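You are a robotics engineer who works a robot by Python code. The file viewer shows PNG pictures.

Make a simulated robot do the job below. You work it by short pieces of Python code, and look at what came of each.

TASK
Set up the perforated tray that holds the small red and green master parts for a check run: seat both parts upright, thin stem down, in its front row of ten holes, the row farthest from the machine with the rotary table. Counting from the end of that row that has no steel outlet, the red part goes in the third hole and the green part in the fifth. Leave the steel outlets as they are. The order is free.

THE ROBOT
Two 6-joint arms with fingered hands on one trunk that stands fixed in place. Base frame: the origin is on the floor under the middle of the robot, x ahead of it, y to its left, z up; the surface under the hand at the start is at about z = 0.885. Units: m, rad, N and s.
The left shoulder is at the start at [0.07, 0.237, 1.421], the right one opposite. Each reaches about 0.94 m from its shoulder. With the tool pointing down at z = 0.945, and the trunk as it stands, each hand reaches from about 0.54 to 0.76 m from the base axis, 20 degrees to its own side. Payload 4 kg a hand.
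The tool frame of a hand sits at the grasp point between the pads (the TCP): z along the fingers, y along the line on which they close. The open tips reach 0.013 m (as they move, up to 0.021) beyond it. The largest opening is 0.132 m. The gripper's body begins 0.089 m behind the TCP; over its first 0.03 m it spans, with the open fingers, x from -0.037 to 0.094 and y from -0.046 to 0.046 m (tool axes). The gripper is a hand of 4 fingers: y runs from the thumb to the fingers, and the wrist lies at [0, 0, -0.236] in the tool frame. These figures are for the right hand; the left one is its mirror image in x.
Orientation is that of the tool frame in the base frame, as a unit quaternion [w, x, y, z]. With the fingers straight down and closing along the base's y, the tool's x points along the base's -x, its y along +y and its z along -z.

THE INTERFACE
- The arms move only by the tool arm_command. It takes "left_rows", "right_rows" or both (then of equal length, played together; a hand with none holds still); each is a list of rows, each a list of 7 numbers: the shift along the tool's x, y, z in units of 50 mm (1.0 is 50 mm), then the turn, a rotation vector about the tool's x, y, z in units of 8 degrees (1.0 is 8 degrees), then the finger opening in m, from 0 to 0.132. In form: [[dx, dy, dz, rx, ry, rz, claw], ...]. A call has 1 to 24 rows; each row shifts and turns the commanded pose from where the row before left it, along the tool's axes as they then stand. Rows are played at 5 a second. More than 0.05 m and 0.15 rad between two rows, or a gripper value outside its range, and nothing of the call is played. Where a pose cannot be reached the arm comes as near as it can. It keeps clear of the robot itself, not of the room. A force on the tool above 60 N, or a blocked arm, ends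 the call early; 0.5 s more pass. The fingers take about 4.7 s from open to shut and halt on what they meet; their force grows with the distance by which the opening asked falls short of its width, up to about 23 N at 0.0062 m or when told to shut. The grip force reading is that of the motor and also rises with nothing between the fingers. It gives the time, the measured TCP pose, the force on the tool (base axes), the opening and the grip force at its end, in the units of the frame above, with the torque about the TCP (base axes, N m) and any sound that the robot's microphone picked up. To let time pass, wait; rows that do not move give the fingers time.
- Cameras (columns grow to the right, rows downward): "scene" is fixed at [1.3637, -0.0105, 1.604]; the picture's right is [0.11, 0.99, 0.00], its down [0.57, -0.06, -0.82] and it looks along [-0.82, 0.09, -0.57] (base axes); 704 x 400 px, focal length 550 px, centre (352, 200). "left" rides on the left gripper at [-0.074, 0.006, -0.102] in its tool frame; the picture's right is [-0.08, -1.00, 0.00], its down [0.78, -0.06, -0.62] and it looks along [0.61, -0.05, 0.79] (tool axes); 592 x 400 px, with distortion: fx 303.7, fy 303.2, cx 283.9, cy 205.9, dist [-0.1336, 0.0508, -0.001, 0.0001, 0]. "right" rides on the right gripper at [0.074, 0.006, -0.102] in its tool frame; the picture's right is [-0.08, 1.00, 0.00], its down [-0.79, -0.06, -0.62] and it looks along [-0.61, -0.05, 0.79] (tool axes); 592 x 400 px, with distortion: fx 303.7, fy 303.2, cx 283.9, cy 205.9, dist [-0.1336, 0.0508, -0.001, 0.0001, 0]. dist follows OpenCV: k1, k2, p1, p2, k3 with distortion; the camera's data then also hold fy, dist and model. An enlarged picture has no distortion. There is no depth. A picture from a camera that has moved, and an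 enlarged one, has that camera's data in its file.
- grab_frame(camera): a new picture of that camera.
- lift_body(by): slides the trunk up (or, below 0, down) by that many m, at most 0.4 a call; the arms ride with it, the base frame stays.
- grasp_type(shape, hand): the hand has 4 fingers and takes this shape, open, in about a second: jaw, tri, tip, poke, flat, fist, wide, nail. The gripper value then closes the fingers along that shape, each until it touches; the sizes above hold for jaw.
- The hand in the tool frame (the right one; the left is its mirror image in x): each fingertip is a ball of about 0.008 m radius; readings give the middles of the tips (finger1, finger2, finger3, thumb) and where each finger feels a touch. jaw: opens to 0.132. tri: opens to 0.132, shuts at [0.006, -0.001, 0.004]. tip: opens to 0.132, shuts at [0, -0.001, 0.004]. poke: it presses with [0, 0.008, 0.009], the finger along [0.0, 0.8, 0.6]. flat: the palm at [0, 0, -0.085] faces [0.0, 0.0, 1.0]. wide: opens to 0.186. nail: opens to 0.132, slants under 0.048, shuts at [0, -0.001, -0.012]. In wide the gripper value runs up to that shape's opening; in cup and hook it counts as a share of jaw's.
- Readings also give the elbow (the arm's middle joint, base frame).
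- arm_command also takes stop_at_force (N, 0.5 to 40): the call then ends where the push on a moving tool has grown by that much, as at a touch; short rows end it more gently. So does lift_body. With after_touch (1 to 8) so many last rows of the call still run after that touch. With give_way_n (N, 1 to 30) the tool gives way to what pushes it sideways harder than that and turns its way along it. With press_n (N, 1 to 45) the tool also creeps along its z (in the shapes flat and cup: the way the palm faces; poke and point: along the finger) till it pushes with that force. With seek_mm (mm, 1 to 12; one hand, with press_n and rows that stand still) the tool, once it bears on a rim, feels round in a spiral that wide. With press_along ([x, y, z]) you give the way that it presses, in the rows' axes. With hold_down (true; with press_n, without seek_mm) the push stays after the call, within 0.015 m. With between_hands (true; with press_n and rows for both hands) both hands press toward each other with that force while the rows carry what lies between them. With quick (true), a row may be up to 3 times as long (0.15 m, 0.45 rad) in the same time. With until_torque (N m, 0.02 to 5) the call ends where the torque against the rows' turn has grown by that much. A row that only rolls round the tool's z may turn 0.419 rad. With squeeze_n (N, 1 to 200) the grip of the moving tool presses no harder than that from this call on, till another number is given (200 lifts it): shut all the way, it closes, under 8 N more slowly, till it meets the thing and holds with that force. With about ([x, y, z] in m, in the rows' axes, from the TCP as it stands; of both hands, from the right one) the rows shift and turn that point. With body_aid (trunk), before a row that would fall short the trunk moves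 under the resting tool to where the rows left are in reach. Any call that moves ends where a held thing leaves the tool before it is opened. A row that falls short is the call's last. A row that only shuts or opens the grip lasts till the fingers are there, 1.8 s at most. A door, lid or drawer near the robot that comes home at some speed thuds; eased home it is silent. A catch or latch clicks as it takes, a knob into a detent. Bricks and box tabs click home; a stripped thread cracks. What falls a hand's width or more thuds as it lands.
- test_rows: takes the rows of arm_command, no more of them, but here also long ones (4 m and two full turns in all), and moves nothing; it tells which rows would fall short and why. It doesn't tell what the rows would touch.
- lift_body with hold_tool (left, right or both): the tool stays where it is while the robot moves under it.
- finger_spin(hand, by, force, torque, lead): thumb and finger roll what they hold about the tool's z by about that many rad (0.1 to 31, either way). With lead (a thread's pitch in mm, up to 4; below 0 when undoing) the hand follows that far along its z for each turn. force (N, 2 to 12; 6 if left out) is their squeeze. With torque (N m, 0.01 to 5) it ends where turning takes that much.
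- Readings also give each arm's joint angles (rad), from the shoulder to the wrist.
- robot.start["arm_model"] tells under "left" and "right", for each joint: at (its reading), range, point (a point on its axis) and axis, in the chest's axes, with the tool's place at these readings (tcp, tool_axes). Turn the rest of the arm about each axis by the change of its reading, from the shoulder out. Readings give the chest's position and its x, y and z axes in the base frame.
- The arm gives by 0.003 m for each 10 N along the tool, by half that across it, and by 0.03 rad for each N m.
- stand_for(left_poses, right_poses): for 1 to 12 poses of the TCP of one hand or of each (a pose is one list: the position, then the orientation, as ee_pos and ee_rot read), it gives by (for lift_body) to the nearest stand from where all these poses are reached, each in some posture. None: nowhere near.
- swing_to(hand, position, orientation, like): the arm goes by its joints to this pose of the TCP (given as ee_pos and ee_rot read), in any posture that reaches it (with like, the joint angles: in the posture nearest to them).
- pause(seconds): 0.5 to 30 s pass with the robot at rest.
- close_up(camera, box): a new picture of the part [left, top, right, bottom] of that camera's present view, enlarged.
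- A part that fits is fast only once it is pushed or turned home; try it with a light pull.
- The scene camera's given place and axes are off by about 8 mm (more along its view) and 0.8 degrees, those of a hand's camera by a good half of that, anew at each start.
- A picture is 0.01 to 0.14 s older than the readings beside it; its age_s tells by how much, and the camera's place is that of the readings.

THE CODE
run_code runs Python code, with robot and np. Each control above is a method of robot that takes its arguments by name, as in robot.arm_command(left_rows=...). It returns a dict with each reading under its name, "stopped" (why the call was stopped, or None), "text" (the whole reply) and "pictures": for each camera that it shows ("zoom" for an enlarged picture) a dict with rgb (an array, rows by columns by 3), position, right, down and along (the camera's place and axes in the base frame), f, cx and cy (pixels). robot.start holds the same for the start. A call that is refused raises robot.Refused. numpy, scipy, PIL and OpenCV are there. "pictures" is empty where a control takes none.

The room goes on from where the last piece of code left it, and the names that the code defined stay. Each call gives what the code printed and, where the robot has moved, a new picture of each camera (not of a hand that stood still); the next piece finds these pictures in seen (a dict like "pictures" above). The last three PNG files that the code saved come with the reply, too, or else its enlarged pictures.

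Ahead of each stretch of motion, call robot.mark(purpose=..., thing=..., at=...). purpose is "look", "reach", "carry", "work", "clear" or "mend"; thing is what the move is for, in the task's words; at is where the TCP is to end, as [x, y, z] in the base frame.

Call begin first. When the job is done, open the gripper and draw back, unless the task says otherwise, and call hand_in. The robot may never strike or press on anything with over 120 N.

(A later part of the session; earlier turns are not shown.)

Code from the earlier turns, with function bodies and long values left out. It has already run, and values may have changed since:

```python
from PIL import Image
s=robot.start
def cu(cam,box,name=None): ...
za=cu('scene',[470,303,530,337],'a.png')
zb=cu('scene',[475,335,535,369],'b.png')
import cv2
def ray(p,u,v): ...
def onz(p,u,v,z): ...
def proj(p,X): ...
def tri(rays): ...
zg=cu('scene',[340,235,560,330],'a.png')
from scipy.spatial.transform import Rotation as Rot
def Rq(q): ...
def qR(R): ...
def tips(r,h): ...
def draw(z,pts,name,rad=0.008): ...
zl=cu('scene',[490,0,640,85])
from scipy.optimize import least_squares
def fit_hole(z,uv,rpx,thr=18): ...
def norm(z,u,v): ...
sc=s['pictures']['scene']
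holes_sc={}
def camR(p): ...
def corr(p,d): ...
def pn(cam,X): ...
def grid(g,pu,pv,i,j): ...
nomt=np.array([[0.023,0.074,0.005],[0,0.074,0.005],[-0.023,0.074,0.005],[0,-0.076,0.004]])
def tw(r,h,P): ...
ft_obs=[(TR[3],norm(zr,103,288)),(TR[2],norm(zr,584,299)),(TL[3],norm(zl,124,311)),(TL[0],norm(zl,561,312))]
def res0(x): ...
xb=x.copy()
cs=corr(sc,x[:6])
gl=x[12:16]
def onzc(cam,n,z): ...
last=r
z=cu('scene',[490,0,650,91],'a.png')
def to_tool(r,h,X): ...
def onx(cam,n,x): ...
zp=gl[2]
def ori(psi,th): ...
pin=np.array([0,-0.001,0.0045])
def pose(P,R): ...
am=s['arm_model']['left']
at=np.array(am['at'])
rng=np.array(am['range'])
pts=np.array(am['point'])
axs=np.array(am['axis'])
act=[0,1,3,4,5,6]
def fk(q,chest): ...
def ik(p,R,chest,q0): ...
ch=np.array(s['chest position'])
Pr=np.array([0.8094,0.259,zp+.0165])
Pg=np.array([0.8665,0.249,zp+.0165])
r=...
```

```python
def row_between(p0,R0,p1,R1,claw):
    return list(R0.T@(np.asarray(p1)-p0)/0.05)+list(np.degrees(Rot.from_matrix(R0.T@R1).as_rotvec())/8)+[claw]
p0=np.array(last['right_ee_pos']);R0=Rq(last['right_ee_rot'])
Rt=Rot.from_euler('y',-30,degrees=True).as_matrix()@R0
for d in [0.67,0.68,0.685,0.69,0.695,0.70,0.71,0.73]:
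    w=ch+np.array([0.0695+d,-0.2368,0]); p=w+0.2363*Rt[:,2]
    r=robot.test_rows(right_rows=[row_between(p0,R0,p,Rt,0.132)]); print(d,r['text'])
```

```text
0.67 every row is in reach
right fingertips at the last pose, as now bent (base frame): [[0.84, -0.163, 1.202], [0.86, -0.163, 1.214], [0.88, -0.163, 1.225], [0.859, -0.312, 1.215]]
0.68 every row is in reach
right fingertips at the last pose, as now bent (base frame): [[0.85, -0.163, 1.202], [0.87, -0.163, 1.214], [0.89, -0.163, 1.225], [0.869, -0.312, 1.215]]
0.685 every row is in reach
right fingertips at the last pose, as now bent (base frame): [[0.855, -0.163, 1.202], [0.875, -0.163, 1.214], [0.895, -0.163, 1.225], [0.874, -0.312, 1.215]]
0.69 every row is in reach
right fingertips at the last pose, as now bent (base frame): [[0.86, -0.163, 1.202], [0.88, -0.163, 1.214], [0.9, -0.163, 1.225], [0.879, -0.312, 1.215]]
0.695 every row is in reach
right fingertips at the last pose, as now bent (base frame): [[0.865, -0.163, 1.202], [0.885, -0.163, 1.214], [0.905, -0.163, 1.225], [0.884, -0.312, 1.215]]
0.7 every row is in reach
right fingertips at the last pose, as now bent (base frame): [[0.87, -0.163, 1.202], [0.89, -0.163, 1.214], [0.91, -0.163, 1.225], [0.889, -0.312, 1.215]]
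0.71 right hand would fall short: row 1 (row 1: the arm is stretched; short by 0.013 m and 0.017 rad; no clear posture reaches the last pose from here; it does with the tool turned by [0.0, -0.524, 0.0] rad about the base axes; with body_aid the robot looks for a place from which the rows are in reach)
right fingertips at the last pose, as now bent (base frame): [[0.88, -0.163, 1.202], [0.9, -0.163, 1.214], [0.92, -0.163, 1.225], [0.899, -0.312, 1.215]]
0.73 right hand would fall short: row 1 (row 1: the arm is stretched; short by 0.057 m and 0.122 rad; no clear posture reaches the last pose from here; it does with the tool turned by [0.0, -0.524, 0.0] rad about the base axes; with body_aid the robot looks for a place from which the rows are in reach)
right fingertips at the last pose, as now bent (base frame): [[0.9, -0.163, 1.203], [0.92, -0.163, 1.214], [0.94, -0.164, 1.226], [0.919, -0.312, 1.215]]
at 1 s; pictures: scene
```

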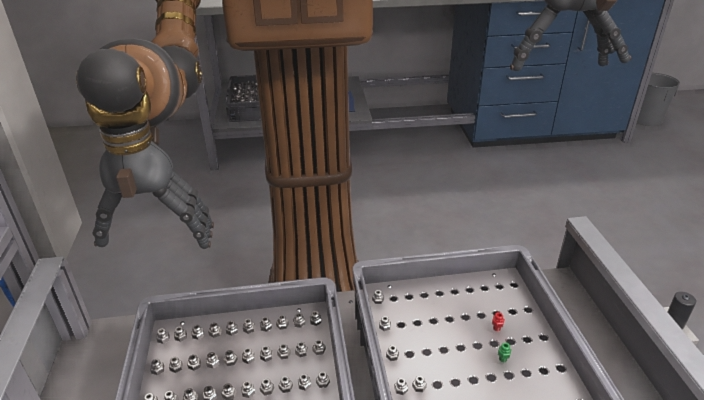

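```python
def hand_spheres(w):
    out=[]
    def seg(a,b,ra,rb,tag):
        for t in np.linspace(0,1,7): out.append((np.array(a)*(1-t)+np.array(b)*t,ra*(1-t)+rb*t,tag))
    for sg,rt,tag in [(1,0.008,'f2'),(-1,0.010,'th')]:
        tip=np.array([w/2+rt,0.0045]);k2=tip+[0.003,-0.0225];b=np.array([0.03,-0.085])
        d=np.linalg.norm(k2-b);a=np.arctan2(*(k2-b))+np.arccos(np.clip((.046**2+d*d-.033**2)/(2*.046*d),-1,1))
        k1=b+.046*np.array([np.sin(a),np.cos(a)])
        f=lambda v:[0,sg*v[0],v[1]]
        seg(f(b),f(k1),rt+.003,rt+.004,tag);seg(f(k1),f(k2),rt+.004,rt+.003,tag);seg(f(k2),f(tip),rt+.003,rt,tag+'tip')
    for x_ in (-.023,.023):
        seg([x_,.03,-.085],[x_,.064,-.054],.011,.012,'idle');seg([x_,.064,-.054],[x_,.084,-.027],.012,.011,'idle');seg([x_,.084,-.027],[x_,.0985,-.009],.011,.008,'idle')
    for x_ in np.linspace(-.094,.037,8):
        for y_ in (-.046,-.02,0,.02,.046):
            for z_ in (-.089,-.119): out.append((np.array([x_,y_,z_]),0,'body'))
    return np.array([o[0] for o in out]),np.array([o[1] for o in out]),np.array([o[2] for o in out])
def boxd(P,lo,hi):
    c=(np.array(lo)+hi)/2;h=(np.array(hi)-lo)/2;q=np.abs(P-c)-h
    return np.linalg.norm(np.maximum(q,0),axis=1)+np.minimum(q.max(1),0)
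def clear(Pp,R,w,extra=()):
    C,r_,tag=hand_spheres(w);W=(C-pin)@R.T+Pp
    Rz=Rot.from_euler('z',gl[3]).as_matrix();L=(W-gl[:3])@Rz
    d={'front':boxd(L,[-.058,-.265,-.1],[-.0415,.036,.039]),'left':boxd(L,[-.058,.019,-.1],[.35,.036,.039]),'right':boxd(L,[-.058,-.265,-.1],[.35,-.246,.039])}
    d['plate']=np.where(np.char.endswith(tag,'tip'),1,L[:,2])
    for i,j in [(0,9),(1,9),(2,9),(3,9),(3,8),(4,9),(4,8)]:
        c=np.array([i*.0568,-j*.0253,0]);d['steel%d%d'%(i,j)]=boxd(L,c+[-.01,-.01,0],c+[.01,.01,.019])
    for k,(c,h) in enumerate(extra): d['part%d'%k]=boxd(W,[c[0]-.01,c[1]-.01,zp],[c[0]+.01,c[1]+.01,zp+h])
    res=sorted([(round(float((v-r_).min())*1000,1),k,str(tag[(v-r_).argmin()])) for k,v in d.items()])
    return res[:2]
H3=grid(gl,xb[20],xb[21],0,2);H5=grid(gl,xb[20],xb[21],0,4)
def wd(Pp,R,dz=-0.2): return round(float(np.linalg.norm(Pp-R@pin-0.2363*R[:,2]-(ch+pts[1]+[0,0,dz]))),4)
for nm,Pp,ths,ex in [('red',Pr,[14,16,18,20],[(Pg,.03)]),('green',Pg,[26,28,30,32,34],[])]:
    for psi in [-30,0,30]:
        for th in ths: R=ori(psi,th);print(nm,psi,th,wd(Pp,R),clear(Pp,R,.035,ex))
for psi in [0,15,30,45,60]: R=ori(psi,17);print('H3',psi,wd(H3,R),clear(H3+[0,0,.011],R,.026,[(Pg,.03)]))
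for th,h in [(27,.016),(32,.011)]:
  for psi in [-15,0,10,15,20,30,45,60,75,90,105,120]: R=ori(psi,th);print('H5',th,psi,wd(H5,R),clear(H5+[0,0,h],R,.026,[(H3,.019)]))
```

```text
red -30 14 0.6901 [(16.0, 'plate', 'idle'), (26.6, 'left', 'th')]
red -30 16 0.6835 [(15.1, 'plate', 'idle'), (25.6, 'left', 'th')]
red -30 18 0.6769 [(14.2, 'plate', 'idle'), (24.6, 'left', 'th')]
red -30 20 0.6704 [(13.3, 'plate', 'idle'), (23.6, 'left', 'th')]
red 0 14 0.6813 [(16.0, 'plate', 'idle'), (25.2, 'left', 'th')]
red 0 16 0.6732 [(15.1, 'plate', 'idle'), (24.9, 'left', 'th')]
red 0 18 0.6652 [(14.2, 'plate', 'idle'), (24.6, 'left', 'th')]
red 0 20 0.6573 [(13.3, 'plate', 'idle'), (24.2, 'left', 'th')]
red 30 14 0.6893 [(16.0, 'plate', 'idle'), (26.0, 'part0', 'f2tip')]
red 30 16 0.6823 [(15.1, 'plate', 'idle'), (26.0, 'part0', 'f2tip')]
red 30 18 0.6755 [(14.2, 'plate', 'idle'), (26.0, 'part0', 'f2tip')]
red 30 20 0.6687 [(13.3, 'plate', 'idle'), (26.0, 'part0', 'f2tip')]
green -30 26 0.7076 [(10.6, 'plate', 'idle'), (20.3, 'left', 'body')]
green -30 28 0.7016 [(9.6, 'plate', 'idle'), (15.9, 'left', 'body')]
green -30 30 0.6958 [(8.7, 'plate', 'idle'), (11.5, 'left', 'body')]
green -30 32 0.6902 [(7.0, 'left', 'body'), (7.8, 'plate', 'idle')]
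green -30 34 0.6848 [(2.5, 'left', 'body'), (6.8, 'plate', 'idle')]
green 0 26 0.6911 [(10.6, 'plate', 'idle'), (20.0, 'steel38', 'idle')]
green 0 28 0.6838 [(9.6, 'plate', 'idle'), (20.5, 'steel38', 'idle')]
green 0 30 0.6766 [(8.7, 'plate', 'idle'), (21.1, 'steel38', 'idle')]
green 0 32 0.6696 [(7.8, 'plate', 'idle'), (21.7, 'steel38', 'idle')]
green 0 34 0.6628 [(6.8, 'plate', 'idle'), (22.2, 'steel38', 'idle')]
green 30 26 0.7069 [(10.4, 'steel38', 'idle'), (10.6, 'plate', 'idle')]
green 30 28 0.7008 [(9.6, 'plate', 'idle'), (10.4, 'steel38', 'idle')]
green 30 30 0.6948 [(8.7, 'plate', 'idle'), (10.4, 'steel38', 'idle')]
green 30 32 0.689 [(7.8, 'plate', 'idle'), (10.4, 'steel38', 'idle')]
green 30 34 0.6835 [(6.8, 'plate', 'idle'), (10.4, 'steel38', 'idle')]
H3 0 0.5839 [(-4.9, 'front', 'idle'), (9.2, 'plate', 'idle')]
H3 15 0.5859 [(9.2, 'plate', 'idle'), (9.6, 'front', 'th')]
H3 30 0.5931 [(2.1, 'front', 'th'), (9.2, 'plate', 'idle')]
H3 45 0.6047 [(-2.6, 'front', 'th'), (9.2, 'plate', 'idle')]
H3 60 0.6199 [(-5.8, 'front', 'th'), (9.2, 'plate', 'idle')]
H5 27 -15 0.5503 [(-11.6, 'front', 'idle'), (6.6, 'part0', 'thtip')]
H5 27 0 0.5472 [(-9.2, 'front', 'idle'), (7.0, 'part0', 'thtip')]
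H5 27 10 0.5501 [(1.8, 'front', 'idle'), (6.3, 'steel09', 'idle')]
H5 27 15 0.553 [(5.4, 'steel09', 'idle'), (5.6, 'front', 'th')]
H5 27 20 0.5568 [(3.4, 'front', 'th'), (5.5, 'steel09', 'idle')]
H5 27 30 0.5669 [(-0.2, 'front', 'th'), (9.6, 'plate', 'idle')]
H5 27 45 0.5877 [(-3.8, 'front', 'th'), (9.6, 'plate', 'idle')]
H5 27 60 0.6131 [(-5.3, 'front', 'th'), (9.6, 'plate', 'idle')]
H5 27 75 0.6411 [(-5.5, 'front', 'th'), (9.6, 'plate', 'idle')]
H5 27 90 0.6695 [(-4.0, 'front', 'th'), (9.6, 'plate', 'idle')]
H5 27 105 0.6965 [(-0.6, 'front', 'th'), (9.6, 'plate', 'idle')]
H5 27 120 0.7204 [(5.2, 'front', 'th'), (9.6, 'plate', 'idle')]
H5 32 -15 0.5336 [(-11.5, 'front', 'idle'), (2.3, 'plate', 'idle')]
H5 32 0 0.5298 [(-13.5, 'front', 'idle'), (2.3, 'plate', 'idle')]
H5 32 10 0.5333 [(-5.2, 'front', 'idle'), (2.3, 'plate', 'idle')]
H5 32 15 0.5367 [(-1.1, 'front', 'th'), (2.3, 'plate', 'idle')]
H5 32 20 0.5413 [(-3.2, 'front', 'th'), (2.3, 'plate', 'idle')]
H5 32 30 0.5534 [(-6.8, 'front', 'th'), (2.3, 'plate', 'idle')]
H5 32 45 0.5781 [(-9.7, 'front', 'th'), (2.3, 'plate', 'idle')]
H5 32 60 0.6081 [(-11.5, 'front', 'th'), (2.3, 'plate', 'idle')]
H5 32 75 0.6409 [(-11.2, 'front', 'th'), (2.3, 'plate', 'idle')]
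H5 32 90 0.6739 [(-8.5, 'front', 'th'), (2.3, 'plate', 'idle')]
H5 32 105 0.7051 [(-4.6, 'front', 'th'), (2.3, 'plate', 'idle')]
H5 32 120 0.7327 [(2.3, 'plate', 'idle'), (2.6, 'front', 'th')]
at 1 s; pictures: none, as the robot has not moved
```

```python
pin=np.array([0,0,0.0045])
GH=0.0268
Pr=np.array([0.8094,0.259,zp+GH]);Pg=np.array([0.8665,0.249,zp+GH])
qd=[0.9,0,0,1.0,0,-1.5,1.57]
for dz in [0,-0.06,-0.1,-0.13,-0.16,-0.2]:
    print('dz',dz)
    for nm,Pp,psi,th in [('red',Pr,20,18),('H3',H3+[0,0,.0148],15,18),('H3up',H3+[0,0,.05],15,18),('green',Pg,12,28),('H5',H5+[0,0,.0148],15,28)]:
        R=ori(psi,th);q,e=ik(Pp-R@pin,R,ch+[0,0,dz],qd);print('  ',nm,q.round(2),round(e,4),wd(Pp,R,dz),fk(q,ch+[0,0,dz])[2][2])
zz=cu('scene',[0,150,300,400],'a.png')
zz2=cu('right',[0,0,300,400],'b.png')
```

```text
dz 0
   red [ 1.08 -0.    0.    0.42 -0.12 -1.2  -1.19] 0.0 0.6978 [0.401  0.2349 1.2802]
   H3 [ 0.65  0.02  0.    1.17 -0.06 -1.52 -1.33] 0.0 0.6179 [0.3129 0.2444 1.1561]
   H3up [ 0.68  0.02  0.    1.24 -0.06 -1.61 -1.33] 0.0 0.6069 [0.3191 0.2447 1.1619]
   green [ 1.17 -0.01  0.    0.18 -0.14 -0.84 -1.29] 0.012 0.7184 [0.4127 0.2314 1.3114]
   H5 [ 0.54 -0.1   0.    1.31 -0.23 -1.38 -1.29] 0.0 0.5925 [0.279  0.1994 1.131 ]
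dz -0.06
   red [ 1.05 -0.    0.    0.65 -0.11 -1.41 -1.22] 0.0 0.6833 [0.3967 0.2348 1.2104]
   H3 [ 0.7   0.02  0.    1.27 -0.06 -1.67 -1.34] 0.0 0.6002 [0.3246 0.2449 1.1074]
   H3up [ 0.74  0.02  0.    1.32 -0.06 -1.75 -1.34] 0.0 0.5924 [0.3339 0.2452 1.1171]
   green [ 1.26 -0.02  0.    0.18 -0.13 -0.97 -1.3 ] 0.0 0.7029 [0.4212 0.2308 1.2828]
   H5 [ 0.58 -0.11  0.    1.42 -0.23 -1.53 -1.32] 0.0 0.5724 [0.2924 0.1966 1.0814]
dz -0.1
   red [ 1.07 -0.    0.    0.73 -0.11 -1.5  -1.23] 0.0 0.6764 [0.3996 0.2348 1.177 ]
   H3 [ 0.74  0.02  0.    1.32 -0.06 -1.76 -1.34] 0.0 0.5915 [0.3353 0.2452 1.0786]
   H3up [ 0.79  0.03  0.    1.35 -0.06 -1.83 -1.35] 0.0 0.586 [0.346  0.2454 1.0908]
   green [ 1.17 -0.02  0.    0.47 -0.12 -1.17 -1.33] 0.0 0.6952 [0.4129 0.2306 1.2122]
   H5 [ 0.63 -0.12  0.    1.47 -0.24 -1.62 -1.33] 0.0 0.5621 [0.3044 0.1951 1.0517]
dz -0.13
   red [ 1.1  -0.    0.    0.77 -0.11 -1.57 -1.23] 0.0 0.6727 [0.4033 0.2348 1.1556]
   H3 [ 0.78  0.03  0.    1.34 -0.06 -1.82 -1.35] 0.0 0.5867 [0.3444 0.2454 1.0588]
   H3up [ 0.83  0.03  0.    1.36 -0.06 -1.89 -1.35] 0.0 0.583 [0.3558 0.2455 1.073 ]
   green [ 1.18 -0.02  0.    0.55 -0.12 -1.25 -1.34] 0.0 0.6909 [0.4136 0.2305 1.1846]
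   H5 [ 0.67 -0.12  0.    1.49 -0.24 -1.69 -1.34] 0.0 0.5561 [0.3147 0.1941 1.0311]
dz -0.16
   red [ 1.13 -0.    0.    0.79 -0.11 -1.62 -1.24] 0.0 0.6703 [0.4076 0.2348 1.1368]
   H3 [ 0.82  0.03  0.    1.36 -0.06 -1.88 -1.35] 0.0 0.5834 [0.3541 0.2455 1.0408]
   H3up [ 0.88  0.03  0.    1.37 -0.06 -1.94 -1.36] 0.0 0.5815 [0.3659 0.2455 1.0569]
   green [ 1.2  -0.02  0.    0.59 -0.11 -1.32 -1.35] 0.0 0.6879 [0.4159 0.2305 1.1621]
   H5 [ 0.71 -0.12  0.    1.52 -0.24 -1.75 -1.35] 0.0 0.5517 [0.3259 0.1934 1.0122]
dz -0.2
   red [ 1.18 -0.    0.    0.8  -0.11 -1.69 -1.25] 0.0 0.6693 [0.414  0.2348 1.1155]
   H3 [ 0.89  0.03  0.    1.37 -0.06 -1.95 -1.36] 0.0 0.5814 [0.3676 0.2455 1.0193]
   H3up [ 0.95  0.03  0.    1.37 -0.07 -2.01 -1.36] 0.0012 0.5819 [0.3792 0.2455 1.0376]
   green [ 1.25 -0.02  0.    0.62 -0.11 -1.39 -1.35] 0.0 0.686 [0.42   0.2304 1.1378]
   H5 [ 0.78 -0.12  0.    1.53 -0.25 -1.83 -1.37] 0.0 0.5484 [0.3416 0.1929 0.9895]
at 1 s; pictures: a.png, b.png
```

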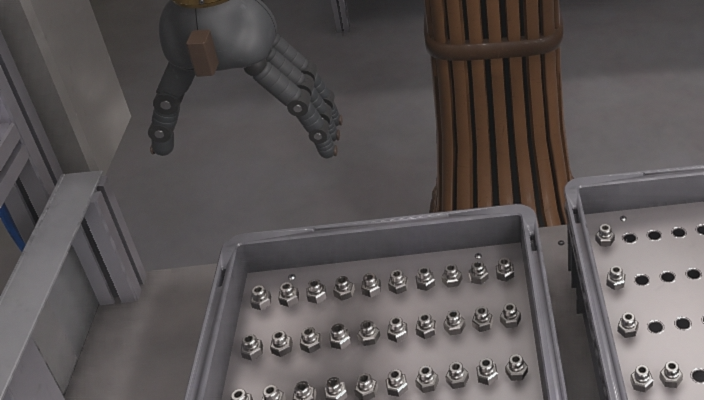

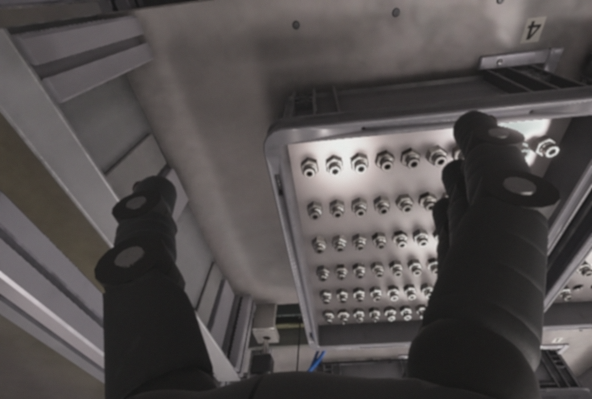

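```python
from scipy.spatial.transform import Slerp
def rows_path(p0,R0,wps,w0):
    # wps: (position of TCP, R, opening, number of rows)
    rows=[];p=np.array(p0);R=R0;w=w0
    for p1,R1,w1,n in wps:
        pa,Ra,wa=p.copy(),R.copy(),w;rv=Rot.from_matrix(Ra.T@R1).as_rotvec()
        for k in range(1,n+1):
            t=k/n;pn_=pa+(np.array(p1)-pa)*t;Rn=Ra@Rot.from_rotvec(rv*t).as_matrix()
            rows.append([float(v) for v in row_between(p,R,pn_,Rn,wa+(w1-wa)*t)]);p,R=pn_,Rn
        w=w1
    return rows
def cur(h='left'): return np.array(last[h+'_ee_pos']),Rq(last[h+'_ee_rot'])
def show(r,h='left'):
    print('\n'.join(l for l in r['text'].split('\n') if not l.startswith('right' if h=='left' else 'left') and not l.startswith('chest axes')));print('stopped',r['stopped'])
p0,R0=cur('right');pt=[0.70,-0.236,1.245];Rt=Rot.from_euler('y',-32,degrees=True).as_matrix()@R0
rows=rows_path(p0,R0,[(pt,Rt,0.132,6)],0.132)
t=robot.test_rows(right_rows=rows);print(t['text'])
if t['text'].startswith('every'):
    robot.mark(purpose='clear',thing='steel outlets',at=pt)
    last=robot.arm_command(right_rows=rows);show(last,'right')
    R1=ori(20,24);p1=np.array([0.72,0.255,1.065+0.15]);q1,e=ik(p1,R1,np.array(last['chest position']),qd);print(q1,e)
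    robot.mark(purpose='reach',thing='red master part',at=list(p1))
    last=robot.swing_to(hand='left',position=list(p1),orientation=qR(R1),like=list(q1));show(last)
```

```text
right hand would fall short: row 1 (row 1: joint 5 at its end (1 is at the shoulder); short by 0.012 m and 0.052 rad; another posture of the arm reaches the last pose; with body_aid the robot looks for a place from which the rows are in reach)
right fingertips at the last pose, as now bent (base frame): [[0.683, -0.162, 1.23], [0.702, -0.162, 1.242], [0.722, -0.162, 1.255], [0.701, -0.311, 1.243]]
at 1 s; pictures: scene
```

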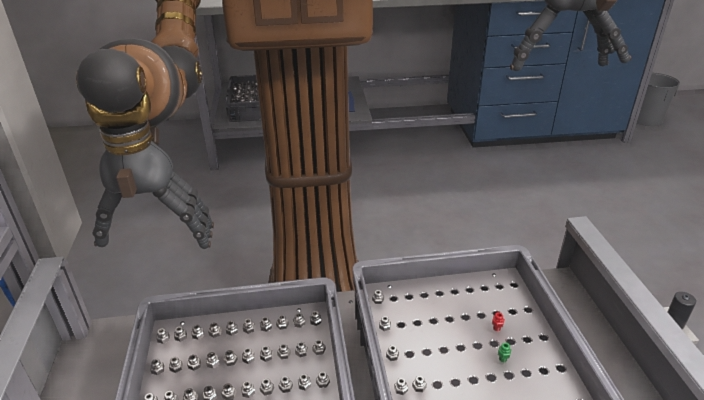

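```python
p0,R0=cur('right');pt=[0.77,-0.236,1.245];Rt=Rot.from_euler('y',-40,degrees=True).as_matrix()@R0
rows=rows_path(p0,R0,[(pt,Rt,0.132,7)],0.132)
t=robot.test_rows(right_rows=rows);print(t['text'])
if t['text'].startswith('every'):
    robot.mark(purpose='clear',thing='steel outlets',at=pt)
    last=robot.arm_command(right_rows=rows);show(last,'right')
    R1=ori(20,24);p1=np.array([0.72,0.255,1.065+0.15]);q1,e=ik(p1,R1,np.array(last['chest position']),qd);print(q1,e)
    robot.mark(purpose='reach',thing='red master part',at=[float(v) for v in p1])
    last=robot.swing_to(hand='left',position=[float(v) for v in p1],orientation=[float(v) for v in qR(R1)],like=[float(v) for v in q1]);show(last)
```

```text
every row is in reach
right fingertips at the last pose, as now bent (base frame): [[0.755, -0.162, 1.228], [0.773, -0.162, 1.243], [0.79, -0.162, 1.257], [0.772, -0.311, 1.243]]
time: 2.8
right_ee_pos: [0.7716, -0.2366, 1.2468]
right_ee_rot: [0.34, 0.001, 0.94, -0.002]
right_ft_force: [-0.3, -1.1, 0.5]
right_moment: [-0.02, 0.04, -0.01]
right_gripper_width: 0.1321
right_gripper_force: 0.1
right_shape: jaw
right_fingertips: [[0.0227, 0.0738, 0.0044], [-0.0008, 0.0741, 0.0056], [-0.0225, 0.0745, 0.0047], [-0.0004, -0.0753, 0.0031]]
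right_joint angles: [0.841, -0.002, 0.0, 1.529, -0.005, -1.674, -1.571]
right_elbow: [0.3573, -0.2343, 1.2057]
right joints allow a turn about the tool's z of: [4.538, -1.396]
trunk travel left (down, up): [-0.904, 0.036]
chest position: [0.0006, -0.0003, 1.4213]
stopped None
[ 0.8684 -0.0334  0.      1.4774 -0.1819 -1.9464 -1.3016] 3.105580903977056e-14
time: 11.1
left_ee_pos: [0.7198, 0.2555, 1.2152]
left_ee_rot: [-0.037, 0.963, 0.171, 0.206]
left_ft_force: [0.2, -0.1, -1.2]
left_moment: [0.02, 0.04, 0.02]
left_gripper_width: 0.1319
left_gripper_force: 0.1
left_shape: tip
left_fingertips: [[-0.0233, 0.1033, -0.0123], [0.0, 0.0741, 0.0052], [0.023, 0.1026, -0.012], [0.0007, -0.0759, 0.0043]]
left_joint angles: [0.867, -0.037, 0.0, 1.478, -0.187, -1.944, -1.299]
left_elbow: [0.3641, 0.2219, 1.2132]
trunk travel left (down, up): [-0.904, 0.036]
chest position: [0.0008, -0.0004, 1.4217]
stopped None
at 11 s; pictures: scene, right, left
```

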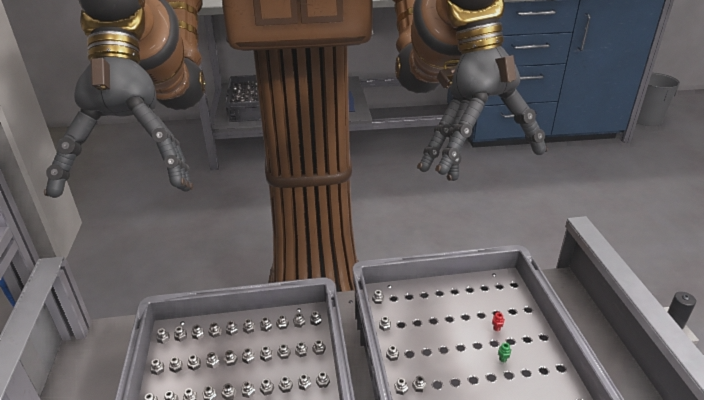

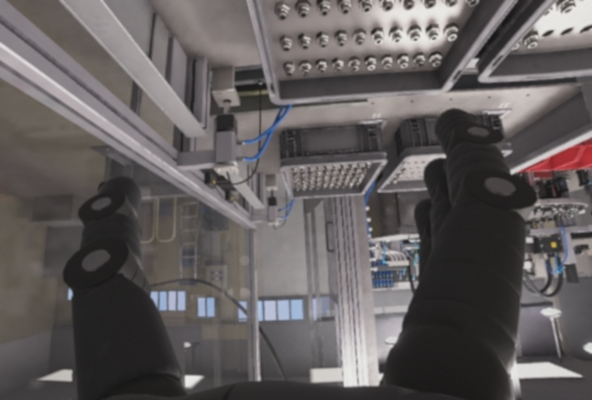

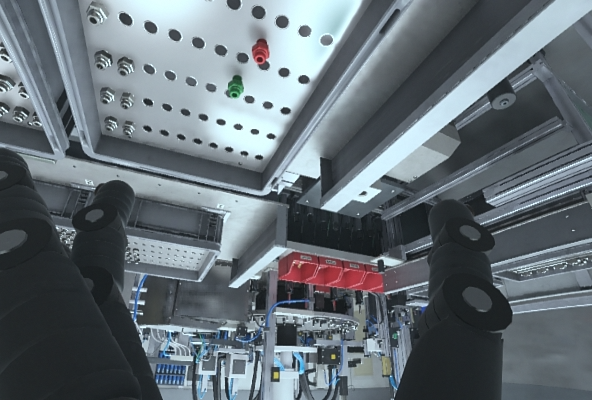

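```python
def zoom_at(cam,p,X,k=5,name=None):
    H,W=p['rgb'].shape[:2]
    q=dict(p);q['dist']=None;u=proj(q,X);w,h=W/k,H/k
    l=float(np.clip(u[0]-w/2,0,W-w));t=float(np.clip(u[1]-h/2,0,H-h))
    return cu(cam,[l,t,l+w,t+h],name)
def px(z,cam,X):
    n=pn(cam,X);return n*np.array([z['f'],z.get('fy',z['f'])])+[z['cx'],z['cy']]
views=[]
L1=seen['left'];r1=last
zA=cu('left',[130,0,350,149],'a.png');print({a:b for a,b in zA.items() if a!='rgb'})
zB=cu('scene',[400,100,560,191]);zC=cu('scene',[35,110,205,206])
def overlay(z,cam,P,rads,name):
    im=z['rgb'].copy()
    for X,rd in zip(P,rads):
        u=px(z,cam,X)-.5;d=np.linalg.norm(X-cam[0])
        cv2.circle(im,(int(u[0]*16),int(u[1]*16)),int(16*rd*z['f']/((X-cam[0])@cam[1][:,2])),(255,255,0),1,cv2.LINE_AA,4)
    Image.fromarray(im).save(name)
overlay(zB,cs,tw(r1,'left',nomt[[1,3]]),[.008,.01],'b.png')
overlay(zC,cs,tw(r1,'right',nomt),[.008,.008,.008,.01],'c.png')
print(px(zB,cs,tw(r1,'left',nomt[[1,3]])),px(zC,cs,tw(r1,'right',nomt)))
```

```text
{'position': array([0.6206, 0.2131, 1.2772]), 'right': array([-0.4104,  0.9113, -0.0319]), 'down': array([0.4159, 0.2182, 0.8829]), 'along': array([ 0.8116,  0.349 , -0.4685]), 'f': 733.0, 'cx': 412.1, 'cy': 537.4, 'age_s': 0.047}
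[[238.1542 323.658 ]
 [616.598  209.291 ]] [[623.6614 312.5552]
 [606.0506 302.8544]
 [587.1946 292.4678]
 [ 75.3391 333.0771]]
at 11 s; pictures: a.png, b.png, c.png
```

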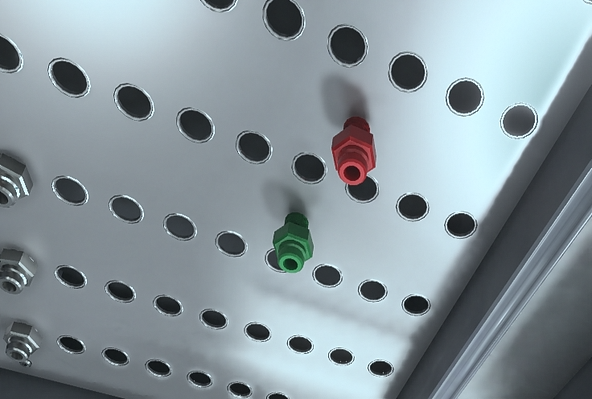

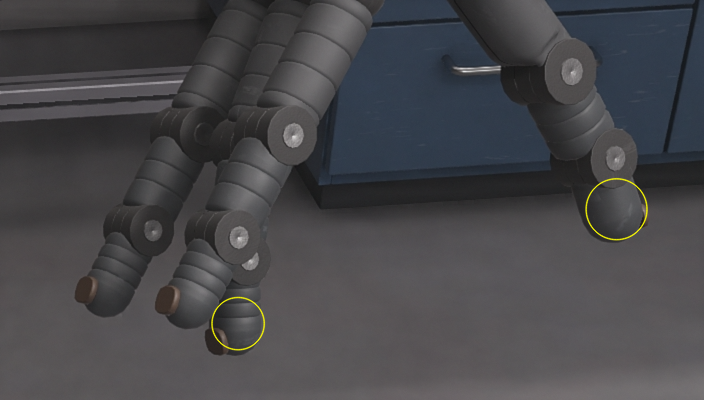

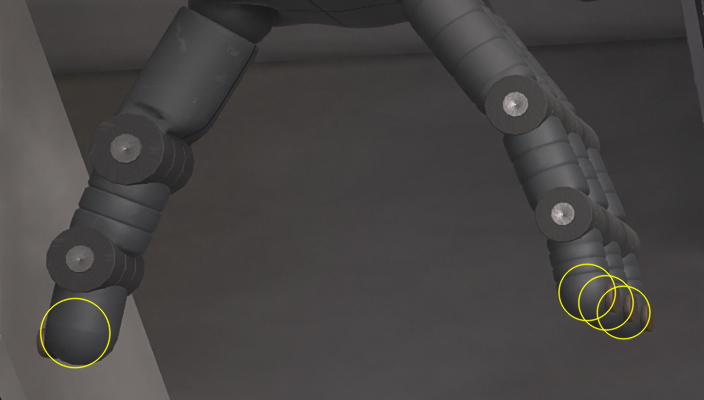

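```python
def find_circle(z,cam,X,radii,search=0.008,res=0.0001):
    n=int((max(radii)+search+0.001)/res);a=np.arange(-n,n+1)*res
    G=np.stack(np.meshgrid(a,a,indexing='ij'),-1);Pw=np.concatenate([G+X[:2],np.full(G.shape[:2]+(1,),X[2])],-1)
    U=(px(z,cam,Pw)-.5).astype(np.float32)
    g=z['rgb'].astype(np.float32).mean(2)
    w=cv2.remap(g,U[...,0],U[...,1],cv2.INTER_CUBIC,borderMode=cv2.BORDER_REPLICATE);w=cv2.GaussianBlur(w,(0,0),1.0)
    gx,gy=np.gradient(w);m=np.hypot(gx,gy)+1e-6;sat=m/(m+2.0)
    A,B,C=sat*gx*gx/m**2,sat*gy*gy/m**2,sat*gx*gy/m**2
    best=None
    for rd in radii:
        k=int(rd/res)+4;b=np.arange(-k,k+1);Kx,Ky=np.meshgrid(b,b,indexing='ij');rr=np.hypot(Kx,Ky)+1e-6
        K=np.exp(-(rr-rd/res)**2/2);K/=K.sum()
        Sx=sum(cv2.filter2D(I.astype(np.float32),-1,(K*W_).astype(np.float32)) for I,W_ in [(A,(Kx/rr)**2),(B,(Ky/rr)**2),(C,2*Kx*Ky/rr**2)])
        Sx[np.hypot(G[...,0],G[...,1])>search]=0
        i,j=np.unravel_index(Sx.argmax(),Sx.shape)
        if best is None or Sx[i,j]>best[0]: best=(Sx[i,j],rd,Pw[i,j])
    return best
dl=np.zeros(6)
def collect(p,ij,search=0.008,verbose=True):
    cam=corr(p,dl);out={}
    for i,j in ij:
        X=grid(gl,xb[20],xb[21],i,j);u=proj(p,X)
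        if not(20<u[0]<572 and 15<u[1]<385): continue
        z=zoom_at('left',p,X,k=4);sc_,rd,Y=find_circle(z,cam,X,[.0082,.0083,.0084],search)
        if verbose: print(i,j,round(float(sc_),2),rd,((Y-X)*1000).round(1))
        out[i,j]=(pn(cam,Y),sc_)
    return out
ij_all=[(i,j) for i in range(6) for j in (0,1,2,4,6,7) if (i,j) not in [(2,2)]]
# ring radii as the scene camera shows them
z=zoom_at('scene',sc,H3,6)
print([(rd,round(float(find_circle(z,cs,H3,[rd],.002)[0]),2)) for rd in np.arange(.006,.0092,.0002).round(4)])
views.append((L1,collect(L1,ij_all)))
zr1=zoom_at('left',L1,Pr,6,'a.png');zg1=zoom_at('left',L1,Pg,6,'b.png')
```

```text
[(np.float64(0.006), 0.66), (np.float64(0.0062), 0.65), (np.float64(0.0064), 0.77), (np.float64(0.0066), 0.85), (np.float64(0.0068), 0.82), (np.float64(0.007), 0.76), (np.float64(0.0072), 0.75), (np.float64(0.0074), 0.77), (np.float64(0.0076), 0.74), (np.float64(0.0078), 0.69), (np.float64(0.008), 0.71), (np.float64(0.0082), 0.69), (np.float64(0.0084), 0.52), (np.float64(0.0086), 0.41), (np.float64(0.0088), 0.39), (np.float64(0.009), 0.36)]
1 0 0.54 0.0082 [4.5 6.6 0. ]
1 1 0.68 0.0082 [5.5 5.8 0. ]
2 0 0.44 0.0084 [5.5 5.8 0. ]
2 1 0.49 0.0082 [5.8 5.5 0. ]
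2 4 0.54 0.0082 [6.8 4.2 0. ]
2 6 0.71 0.0082 [7.2 3.4 0. ]
2 7 0.75 0.0082 [7.3 3.1 0. ]
3 0 0.33 0.0082 [5.2 5.6 0. ]
3 1 0.33 0.0084 [6.3 4.9 0. ]
3 2 0.39 0.0083 [6.4 4.8 0. ]
3 4 0.44 0.0084 [6.8 4.2 0. ]
3 6 0.48 0.0082 [7.4 3.  0. ]
3 7 0.49 0.0082 [7.4 3.  0. ]
4 0 0.29 0.0084 [5.7 5.6 0. ]
4 1 0.3 0.0084 [6.3 4.9 0. ]
4 2 0.29 0.0082 [6.4 4.8 0. ]
4 4 0.32 0.0082 [6.1 5.1 0. ]
4 6 0.33 0.0082 [6.9 3.1 0. ]
4 7 0.32 0.0082 [7.  2.8 0. ]
5 0 0.28 0.0082 [ 4.1 -5.9  0. ]
5 1 0.29 0.0082 [ 4.3 -6.4  0. ]
5 2 0.27 0.0084 [6.6 4.5 0. ]
5 4 0.28 0.0084 [6.8 4.2 0. ]
5 6 0.3 0.0084 [7.1 3.6 0. ]
5 7 0.29 0.0082 [7.3 3.2 0. ]
at 11 s; pictures: a.png, b.png
```

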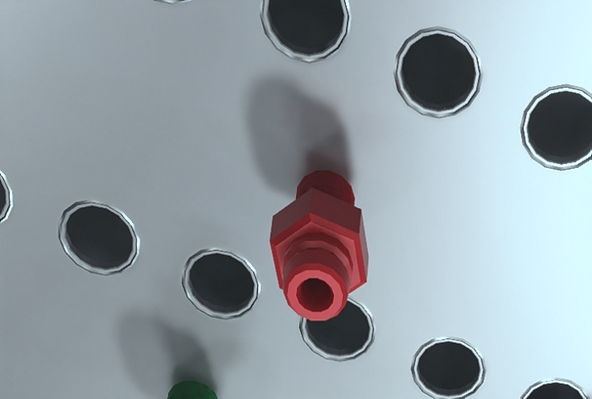

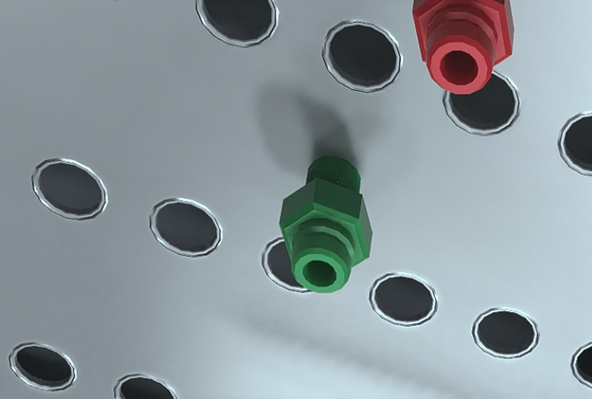

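```python
def ring_score(z,cam,X,radii,search,res=0.0001):
    n=int((max(radii)+search+0.001)/res);a=np.arange(-n,n+1)*res
    G=np.stack(np.meshgrid(a,a,indexing='ij'),-1);Pw=np.concatenate([G+X[:2],np.full(G.shape[:2]+(1,),X[2])],-1)
    U=(px(z,cam,Pw)-.5).astype(np.float32)
    g=z['rgb'].astype(np.float32).max(2)
    w=cv2.remap(g,U[...,0],U[...,1],cv2.INTER_CUBIC,borderMode=cv2.BORDER_REPLICATE);w=cv2.GaussianBlur(w,(0,0),1.0)
    gx,gy=np.gradient(w);m=np.hypot(gx,gy)+1e-6;sat=m/(m+3.0)
    A,B,C=sat*gx*gx/m**2,sat*gy*gy/m**2,sat*gx*gy/m**2
    k=int(max(radii)/res)+5;b=np.arange(-k,k+1);Kx,Ky=np.meshgrid(b,b,indexing='ij');rr=np.hypot(Kx,Ky)+1e-6
    K=sum(np.exp(-(rr-rd/res)**2/4) for rd in radii);K/=K.sum()
    Sx=sum(cv2.filter2D(I.astype(np.float32),-1,(K*W_).astype(np.float32)) for I,W_ in [(A,(Kx/rr)**2),(B,(Ky/rr)**2),(C,2*Kx*Ky/rr**2)])
    Sx[np.hypot(G[...,0],G[...,1])>search]=0
    i,j=np.unravel_index(Sx.argmax(),Sx.shape);return Sx[i,j],Pw[i,j]
RING=[.0066,.007,.0074,.0078,.0081]
def collect(p,ij,search=0.008,off=lambda i:0,verbose=True):
    cam=corr(p,dl);out={}
    for i,j in ij:
        X0=grid(gl,xb[20],xb[21],i,j);X=X0+off(i);u=proj(p,X)
        if not(20<u[0]<572 and 15<u[1]<385): continue
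        z=zoom_at('left',p,X,k=4);sc_,Y=ring_score(z,cam,X,RING,search)
        if verbose: print(i,j,round(float(sc_),2),((Y-X0)*1000).round(1))
        out[i,j]=(pn(cam,Y),sc_)
    return out
views=[(L1,collect(L1,ij_all,off=lambda i:np.array([.004+.0015*i,.006,0])))]
hs={}
for (i,j) in holes_sc:
    X=grid(gl,xb[20],xb[21],i,j);z=zoom_at('scene',sc,X,6);q,Y=ring_score(z,cs,X,RING,.002);hs[i,j]=pn(cs,Y)
print(np.mean([hs[k]-holes_sc[k] for k in hs],0)*1e3,np.std([hs[k]-holes_sc[k] for k in hs],0)*1e3)
ft_obs+=[(tw(r1,'left',nomt[1]),norm(zB,238,329)),(tw(r1,'left',nomt[3]),norm(zB,613,211)),(tw(r1,'right',nomt[3]),norm(zC,79,331)),(tw(r1,'right',nomt[2]),norm(zC,587,292))]
robot.mark(purpose='reach',thing='red master part',at=[0.72,0.255,1.065])
last=robot.lift_body(by=-0.15);show(last);print(last['right_ee_pos'])
```

```text
1 0 0.7 [5.8 6.9 0. ]
1 1 0.75 [5.8 6.3 0. ]
1 2 0.75 [6.  5.8 0. ]
2 0 0.74 [7.2 7.  0. ]
2 1 0.74 [7.2 6.4 0. ]
2 4 0.68 [7.3 4.8 0. ]
2 6 0.71 [7.5 3.6 0. ]
2 7 0.7 [7.5 3.1 0. ]
3 0 0.73 [8.4 7.1 0. ]
3 1 0.72 [8.7 6.5 0. ]
3 2 0.73 [8.7 5.9 0. ]
3 4 0.68 [8.5 4.8 0. ]
3 6 0.69 [8.6 3.8 0. ]
3 7 0.67 [8.8 3.3 0. ]
4 0 0.72 [9.4 7.2 0. ]
4 1 0.72 [9.5 6.7 0. ]
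4 2 0.72 [9.6 6.1 0. ]
4 4 0.66 [9.9 5.  0. ]
4 6 0.65 [10.1  4.   0. ]
4 7 0.64 [10.1  3.5  0. ]
5 0 0.65 [10.8  7.4  0. ]
5 1 0.66 [11.   6.8  0. ]
5 2 0.67 [10.8  6.2  0. ]
5 4 0.64 [11.1  5.2  0. ]
5 6 0.62 [11.3  4.1  0. ]
5 7 0.62 [11.3  3.6  0. ]
[-0.0281 -0.0642] [0.0415 0.0621]
time: 13.5
left_ee_pos: [0.7202, 0.256, 1.0647]
left_ee_rot: [-0.037, 0.963, 0.171, 0.206]
left_ft_force: [1.0, -1.1, -0.5]
left_moment: [-0.01, -0.01, 0.01]
left_gripper_width: 0.1319
left_gripper_force: 0.0
left_shape: tip
left_fingertips: [[-0.0233, 0.1033, -0.0123], [0.0, 0.0741, 0.0052], [0.023, 0.1026, -0.012], [0.0007, -0.0759, 0.0043]]
left_joint angles: [0.867, -0.035, 0.0, 1.478, -0.185, -1.944, -1.299]
left_elbow: [0.3616, 0.2254, 1.0657]
trunk travel left (down, up): [-0.754, 0.186]
chest position: [-0.0006, 0.0007, 1.2726]
stopped None
[0.7678, -0.236, 1.0982]
at 14 s; pictures: scene, right, left, 246_zoom.png, 247_zoom.png, 248_zoom.png
```

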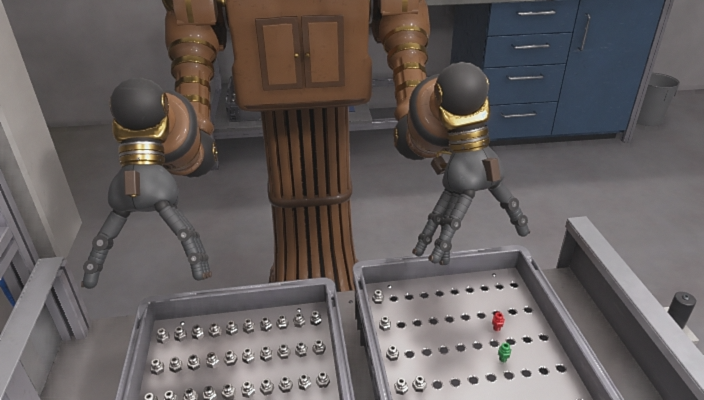

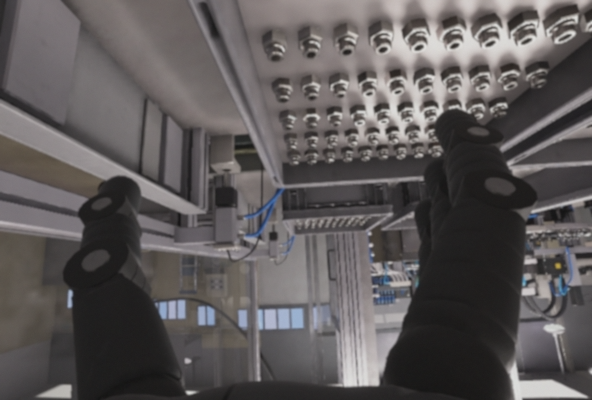

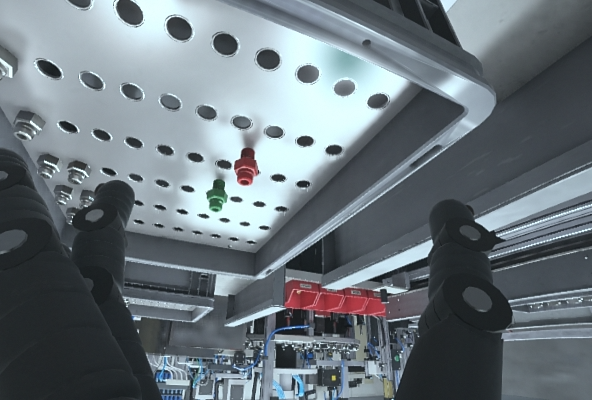

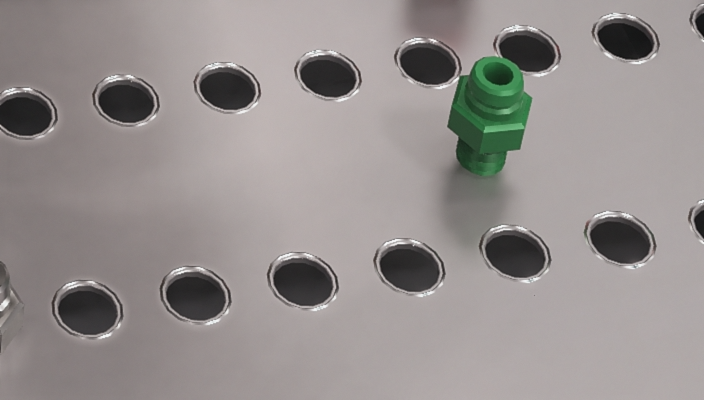

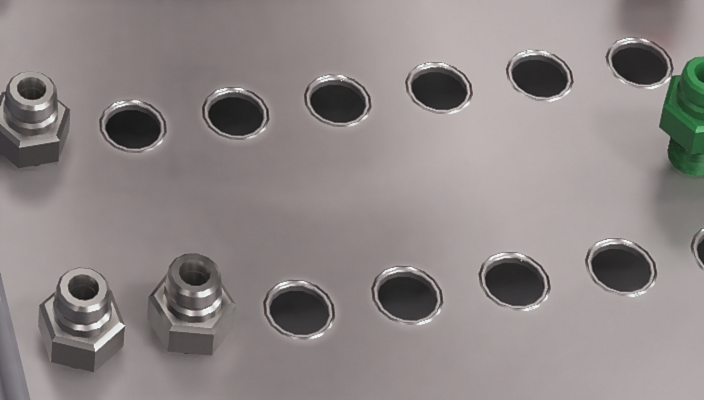

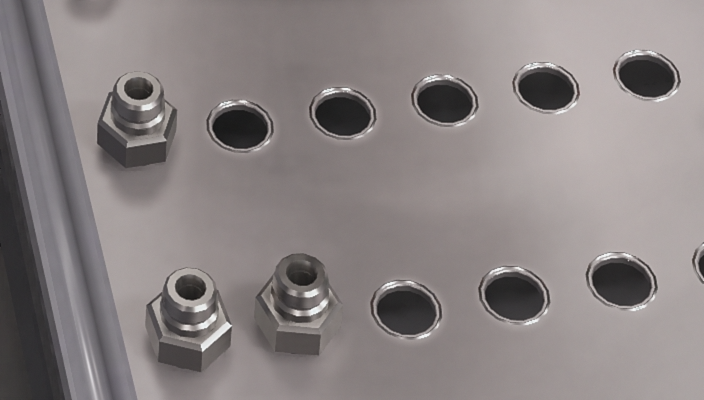

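```python
L2=seen['left'];r2=last
ij2=[(i,j) for i in range(4) for j in (0,1,2,3,4,5,6,7) if (i,j) not in [(2,2),(2,3),(3,2),(3,3)]]
views.append((L2,collect(L2,ij2,off=lambda i:np.array([.002+.001*i,.003,0]))))
zr2=zoom_at('left',L2,Pr-[0,0,.01],6,'a.png');zg2=zoom_at('left',L2,Pg-[0,0,.01],6,'b.png')
zB2=cu('scene',[405,195,540,272]);overlay(zB2,cs,tw(r2,'left',nomt[[1,3]]),[.008,.01],'c.png');print(px(zB2,cs,tw(r2,'left',nomt[[1,3]])))
```

```text
0 0 0.69 [7.3 8.5 0. ]
0 1 0.69 [7.5 7.5 0. ]
0 2 0.7 [7.4 5.9 0. ]
0 3 0.65 [7.7 5.4 0. ]
0 4 0.62 [7.8 4.2 0. ]
0 5 0.66 [7.8 3.  0. ]
1 0 0.6 [9.1 8.1 0. ]
1 1 0.68 [9.8 7.2 0. ]
1 2 0.69 [10.   6.8  0. ]
1 3 0.69 [9.9 5.2 0. ]
1 4 0.65 [9.9 4.2 0. ]
1 5 0.65 [9.8 3.4 0. ]
1 6 0.64 [9.9 2.3 0. ]
1 7 0.64 [10.   1.3  0. ]
2 0 0.45 [10.4  7.8  0. ]
2 1 0.48 [11.   6.8  0. ]
2 4 0.6 [11.8  4.7  0. ]
2 5 0.58 [11.9  3.7  0. ]
2 6 0.53 [11.9  2.6  0. ]
2 7 0.51 [11.9  1.8  0. ]
3 0 0.32 [11.6  7.5  0. ]
3 1 0.23 [11.9  7.   0. ]
3 4 0.37 [12.9  4.2  0. ]
3 5 0.43 [12.9  4.1  0. ]
3 6 0.3 [13.  3.  0.]
3 7 0.25 [12.9  2.4  0. ]
[[209.9676 334.4298]
 [616.8541 184.9657]]
at 14 s; pictures: a.png, b.png, c.png
```

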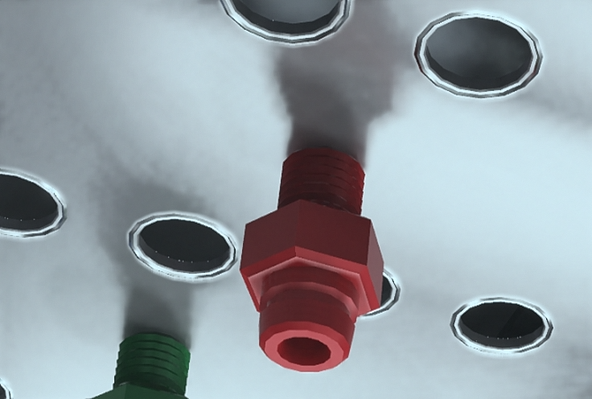

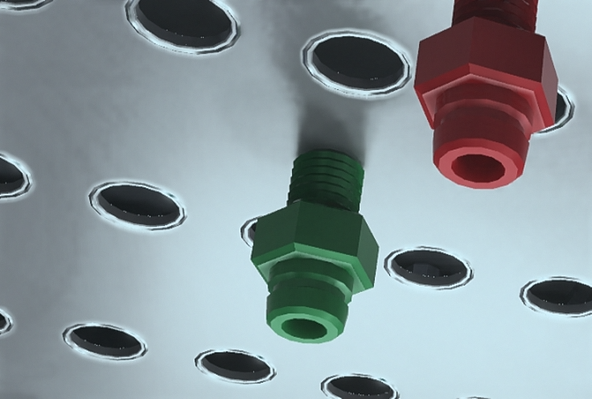

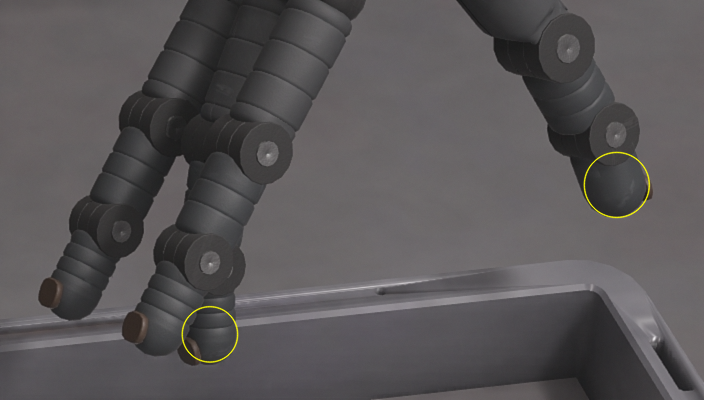

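```python
views[1]=(L2,collect(L2,ij2,search=.004,off=lambda i:np.array([.0075+.0021*i,.005,0]),verbose=False))
ft_obs+=[(tw(r2,'left',nomt[1]),norm(zB2,210,337)),(tw(r2,'left',nomt[3]),norm(zB2,615,185))]
top_obs={'red':[(0,norm(zr1,315.5,294.5)),(1,norm(zr2,304,352)),(-1,norm(za,346,141))],'green':[(0,norm(zg1,319,274)),(1,norm(zg2,304.5,328.5)),(-1,norm(zb,363,124))]}
fl_obs=[]
def unpack(x): return x[:6],x[6:12],x[12:16],x[16],x[17],x[18:21],x[21:24],x[24:].reshape(-1,6)
def res1(x):
    ds,dl_,g,pu,pv,tr,tg,dv=unpack(x);c=corr(sc,ds)
    r=[ds[:3]/[.005,.005,.008],ds[3:]/.009,dl_[:3]/[.004,.004,.006],dl_[3:]/.006,(dv/[.0005,.0005,.0005,.0015,.0015,.0015]).ravel()]
    cams=[corr(v[0],dl_+d) for v,d in zip(views,dv)]+[c]
    for (i,j),n in hs.items(): r.append((pn(c,grid(g,pu,pv,i,j))-n)/1e-4)
    for v,cm in zip(views,cams):
        for (i,j),(n,q) in v[1].items():
            if q>.5:
                X=grid(g,pu,pv,i,j);r.append((pn(cm,X)-n)/(1.3e-4/((X-cm[0])@cm[1][:,2])))
    for X,n in ft_obs: r.append((pn(c,X)-n)/1.2e-3)
    for k,X,n in fl_obs: r.append((pn(corr(views[k][0],dl_),X)-n)/4e-3)
    for T,k in [(tr,'red'),(tg,'green')]:
        for vi,n in top_obs[k]: r.append((pn(cams[vi],T)-n)/(2e-4/((T-cams[vi][0])@cams[vi][1][:,2])))
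    return np.concatenate(r)
def bundle():
    global xs,dl,gl,cs,zp,Tr,Tg,H3,H5,dv
    x0=np.r_[xs,np.zeros(24+6*len(views)-len(xs))]
    o=least_squares(res1,x0,x_scale=.001,loss='soft_l1',f_scale=2);xs=o.x;sd=np.sqrt(np.diag(np.linalg.inv(o.jac.T@o.jac)))
    ds,dl,gl,pu,pv,Tr,Tg,dv=unpack(xs);xb[20],xb[21]=pu,pv;cs=corr(sc,ds);zp=gl[2];H3=grid(gl,pu,pv,0,2);H5=grid(gl,pu,pv,0,4)
    print('cost',o.cost,len(o.fun));print('ds',ds,'\ndl',dl,sd[6:12],'\ngl',gl,sd[12:16],pu,pv,'\ntops',Tr,Tg,'\nH',H3,H5,'\ndv',dv*1000);return o
xs=np.r_[xb[:6],np.zeros(6),gl,xb[20],xb[21],Pr,Pg]
o=bundle();print(o.fun[-32:].round(1))
c2=corr(L2,dl)
T2=tw(r2,'left',nomt[[1,3]])
zf2=zoom_at('left',L2,T2[0],4);overlay(zf2,c2,T2[:1],[.008],'a.png');print(px(zf2,c2,T2[0]))
zth=zoom_at('left',L2,T2[1],4);overlay(zth,c2,T2[1:],[.01],'b.png');print(px(zth,c2,T2[1]))
```

```text
cost 45.03730691355506 210
ds [-0.0008  0.0011  0.0049  0.0074 -0.0097  0.0099] 
dl [-0.0022 -0.0073 -0.0009 -0.      0.0002 -0.0006] [0.0022 0.0026 0.0015 0.0013 0.0018 0.0013] 
gl [0.7213 0.318  0.9688 0.0358] [0.0027 0.0014 0.0026 0.0016] 0.02533217603849512 0.056899216030692874 
tops [0.8104 0.259  0.9988] [0.8675 0.2491 0.9988] 
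H [0.7231 0.2673 0.9688] [0.7249 0.2167 0.9688] 
dv [[-0.2649 -0.3483  0.2582 -1.0883 -0.1562 -0.2599]
 [ 0.229   0.2523 -0.2651  1.0877  0.1672  0.2206]]
[-0.  -0.5  1.1 -0.3  0.1  0.1 -0.5  1.2 -0.7 -1.5  0.7 -0.1 -0.5  0.8 -0.1  0.3 -0.4 -0.5  0.3  0.4 -0.2  0.6  0.2 -0.7 -0.  -0.3  0.3 -0.1 -0.3
  0.1  0.   0. ]
[359.4332 270.0313]
[270.5377 260.0089]
at 14 s; pictures: a.png, b.png
```

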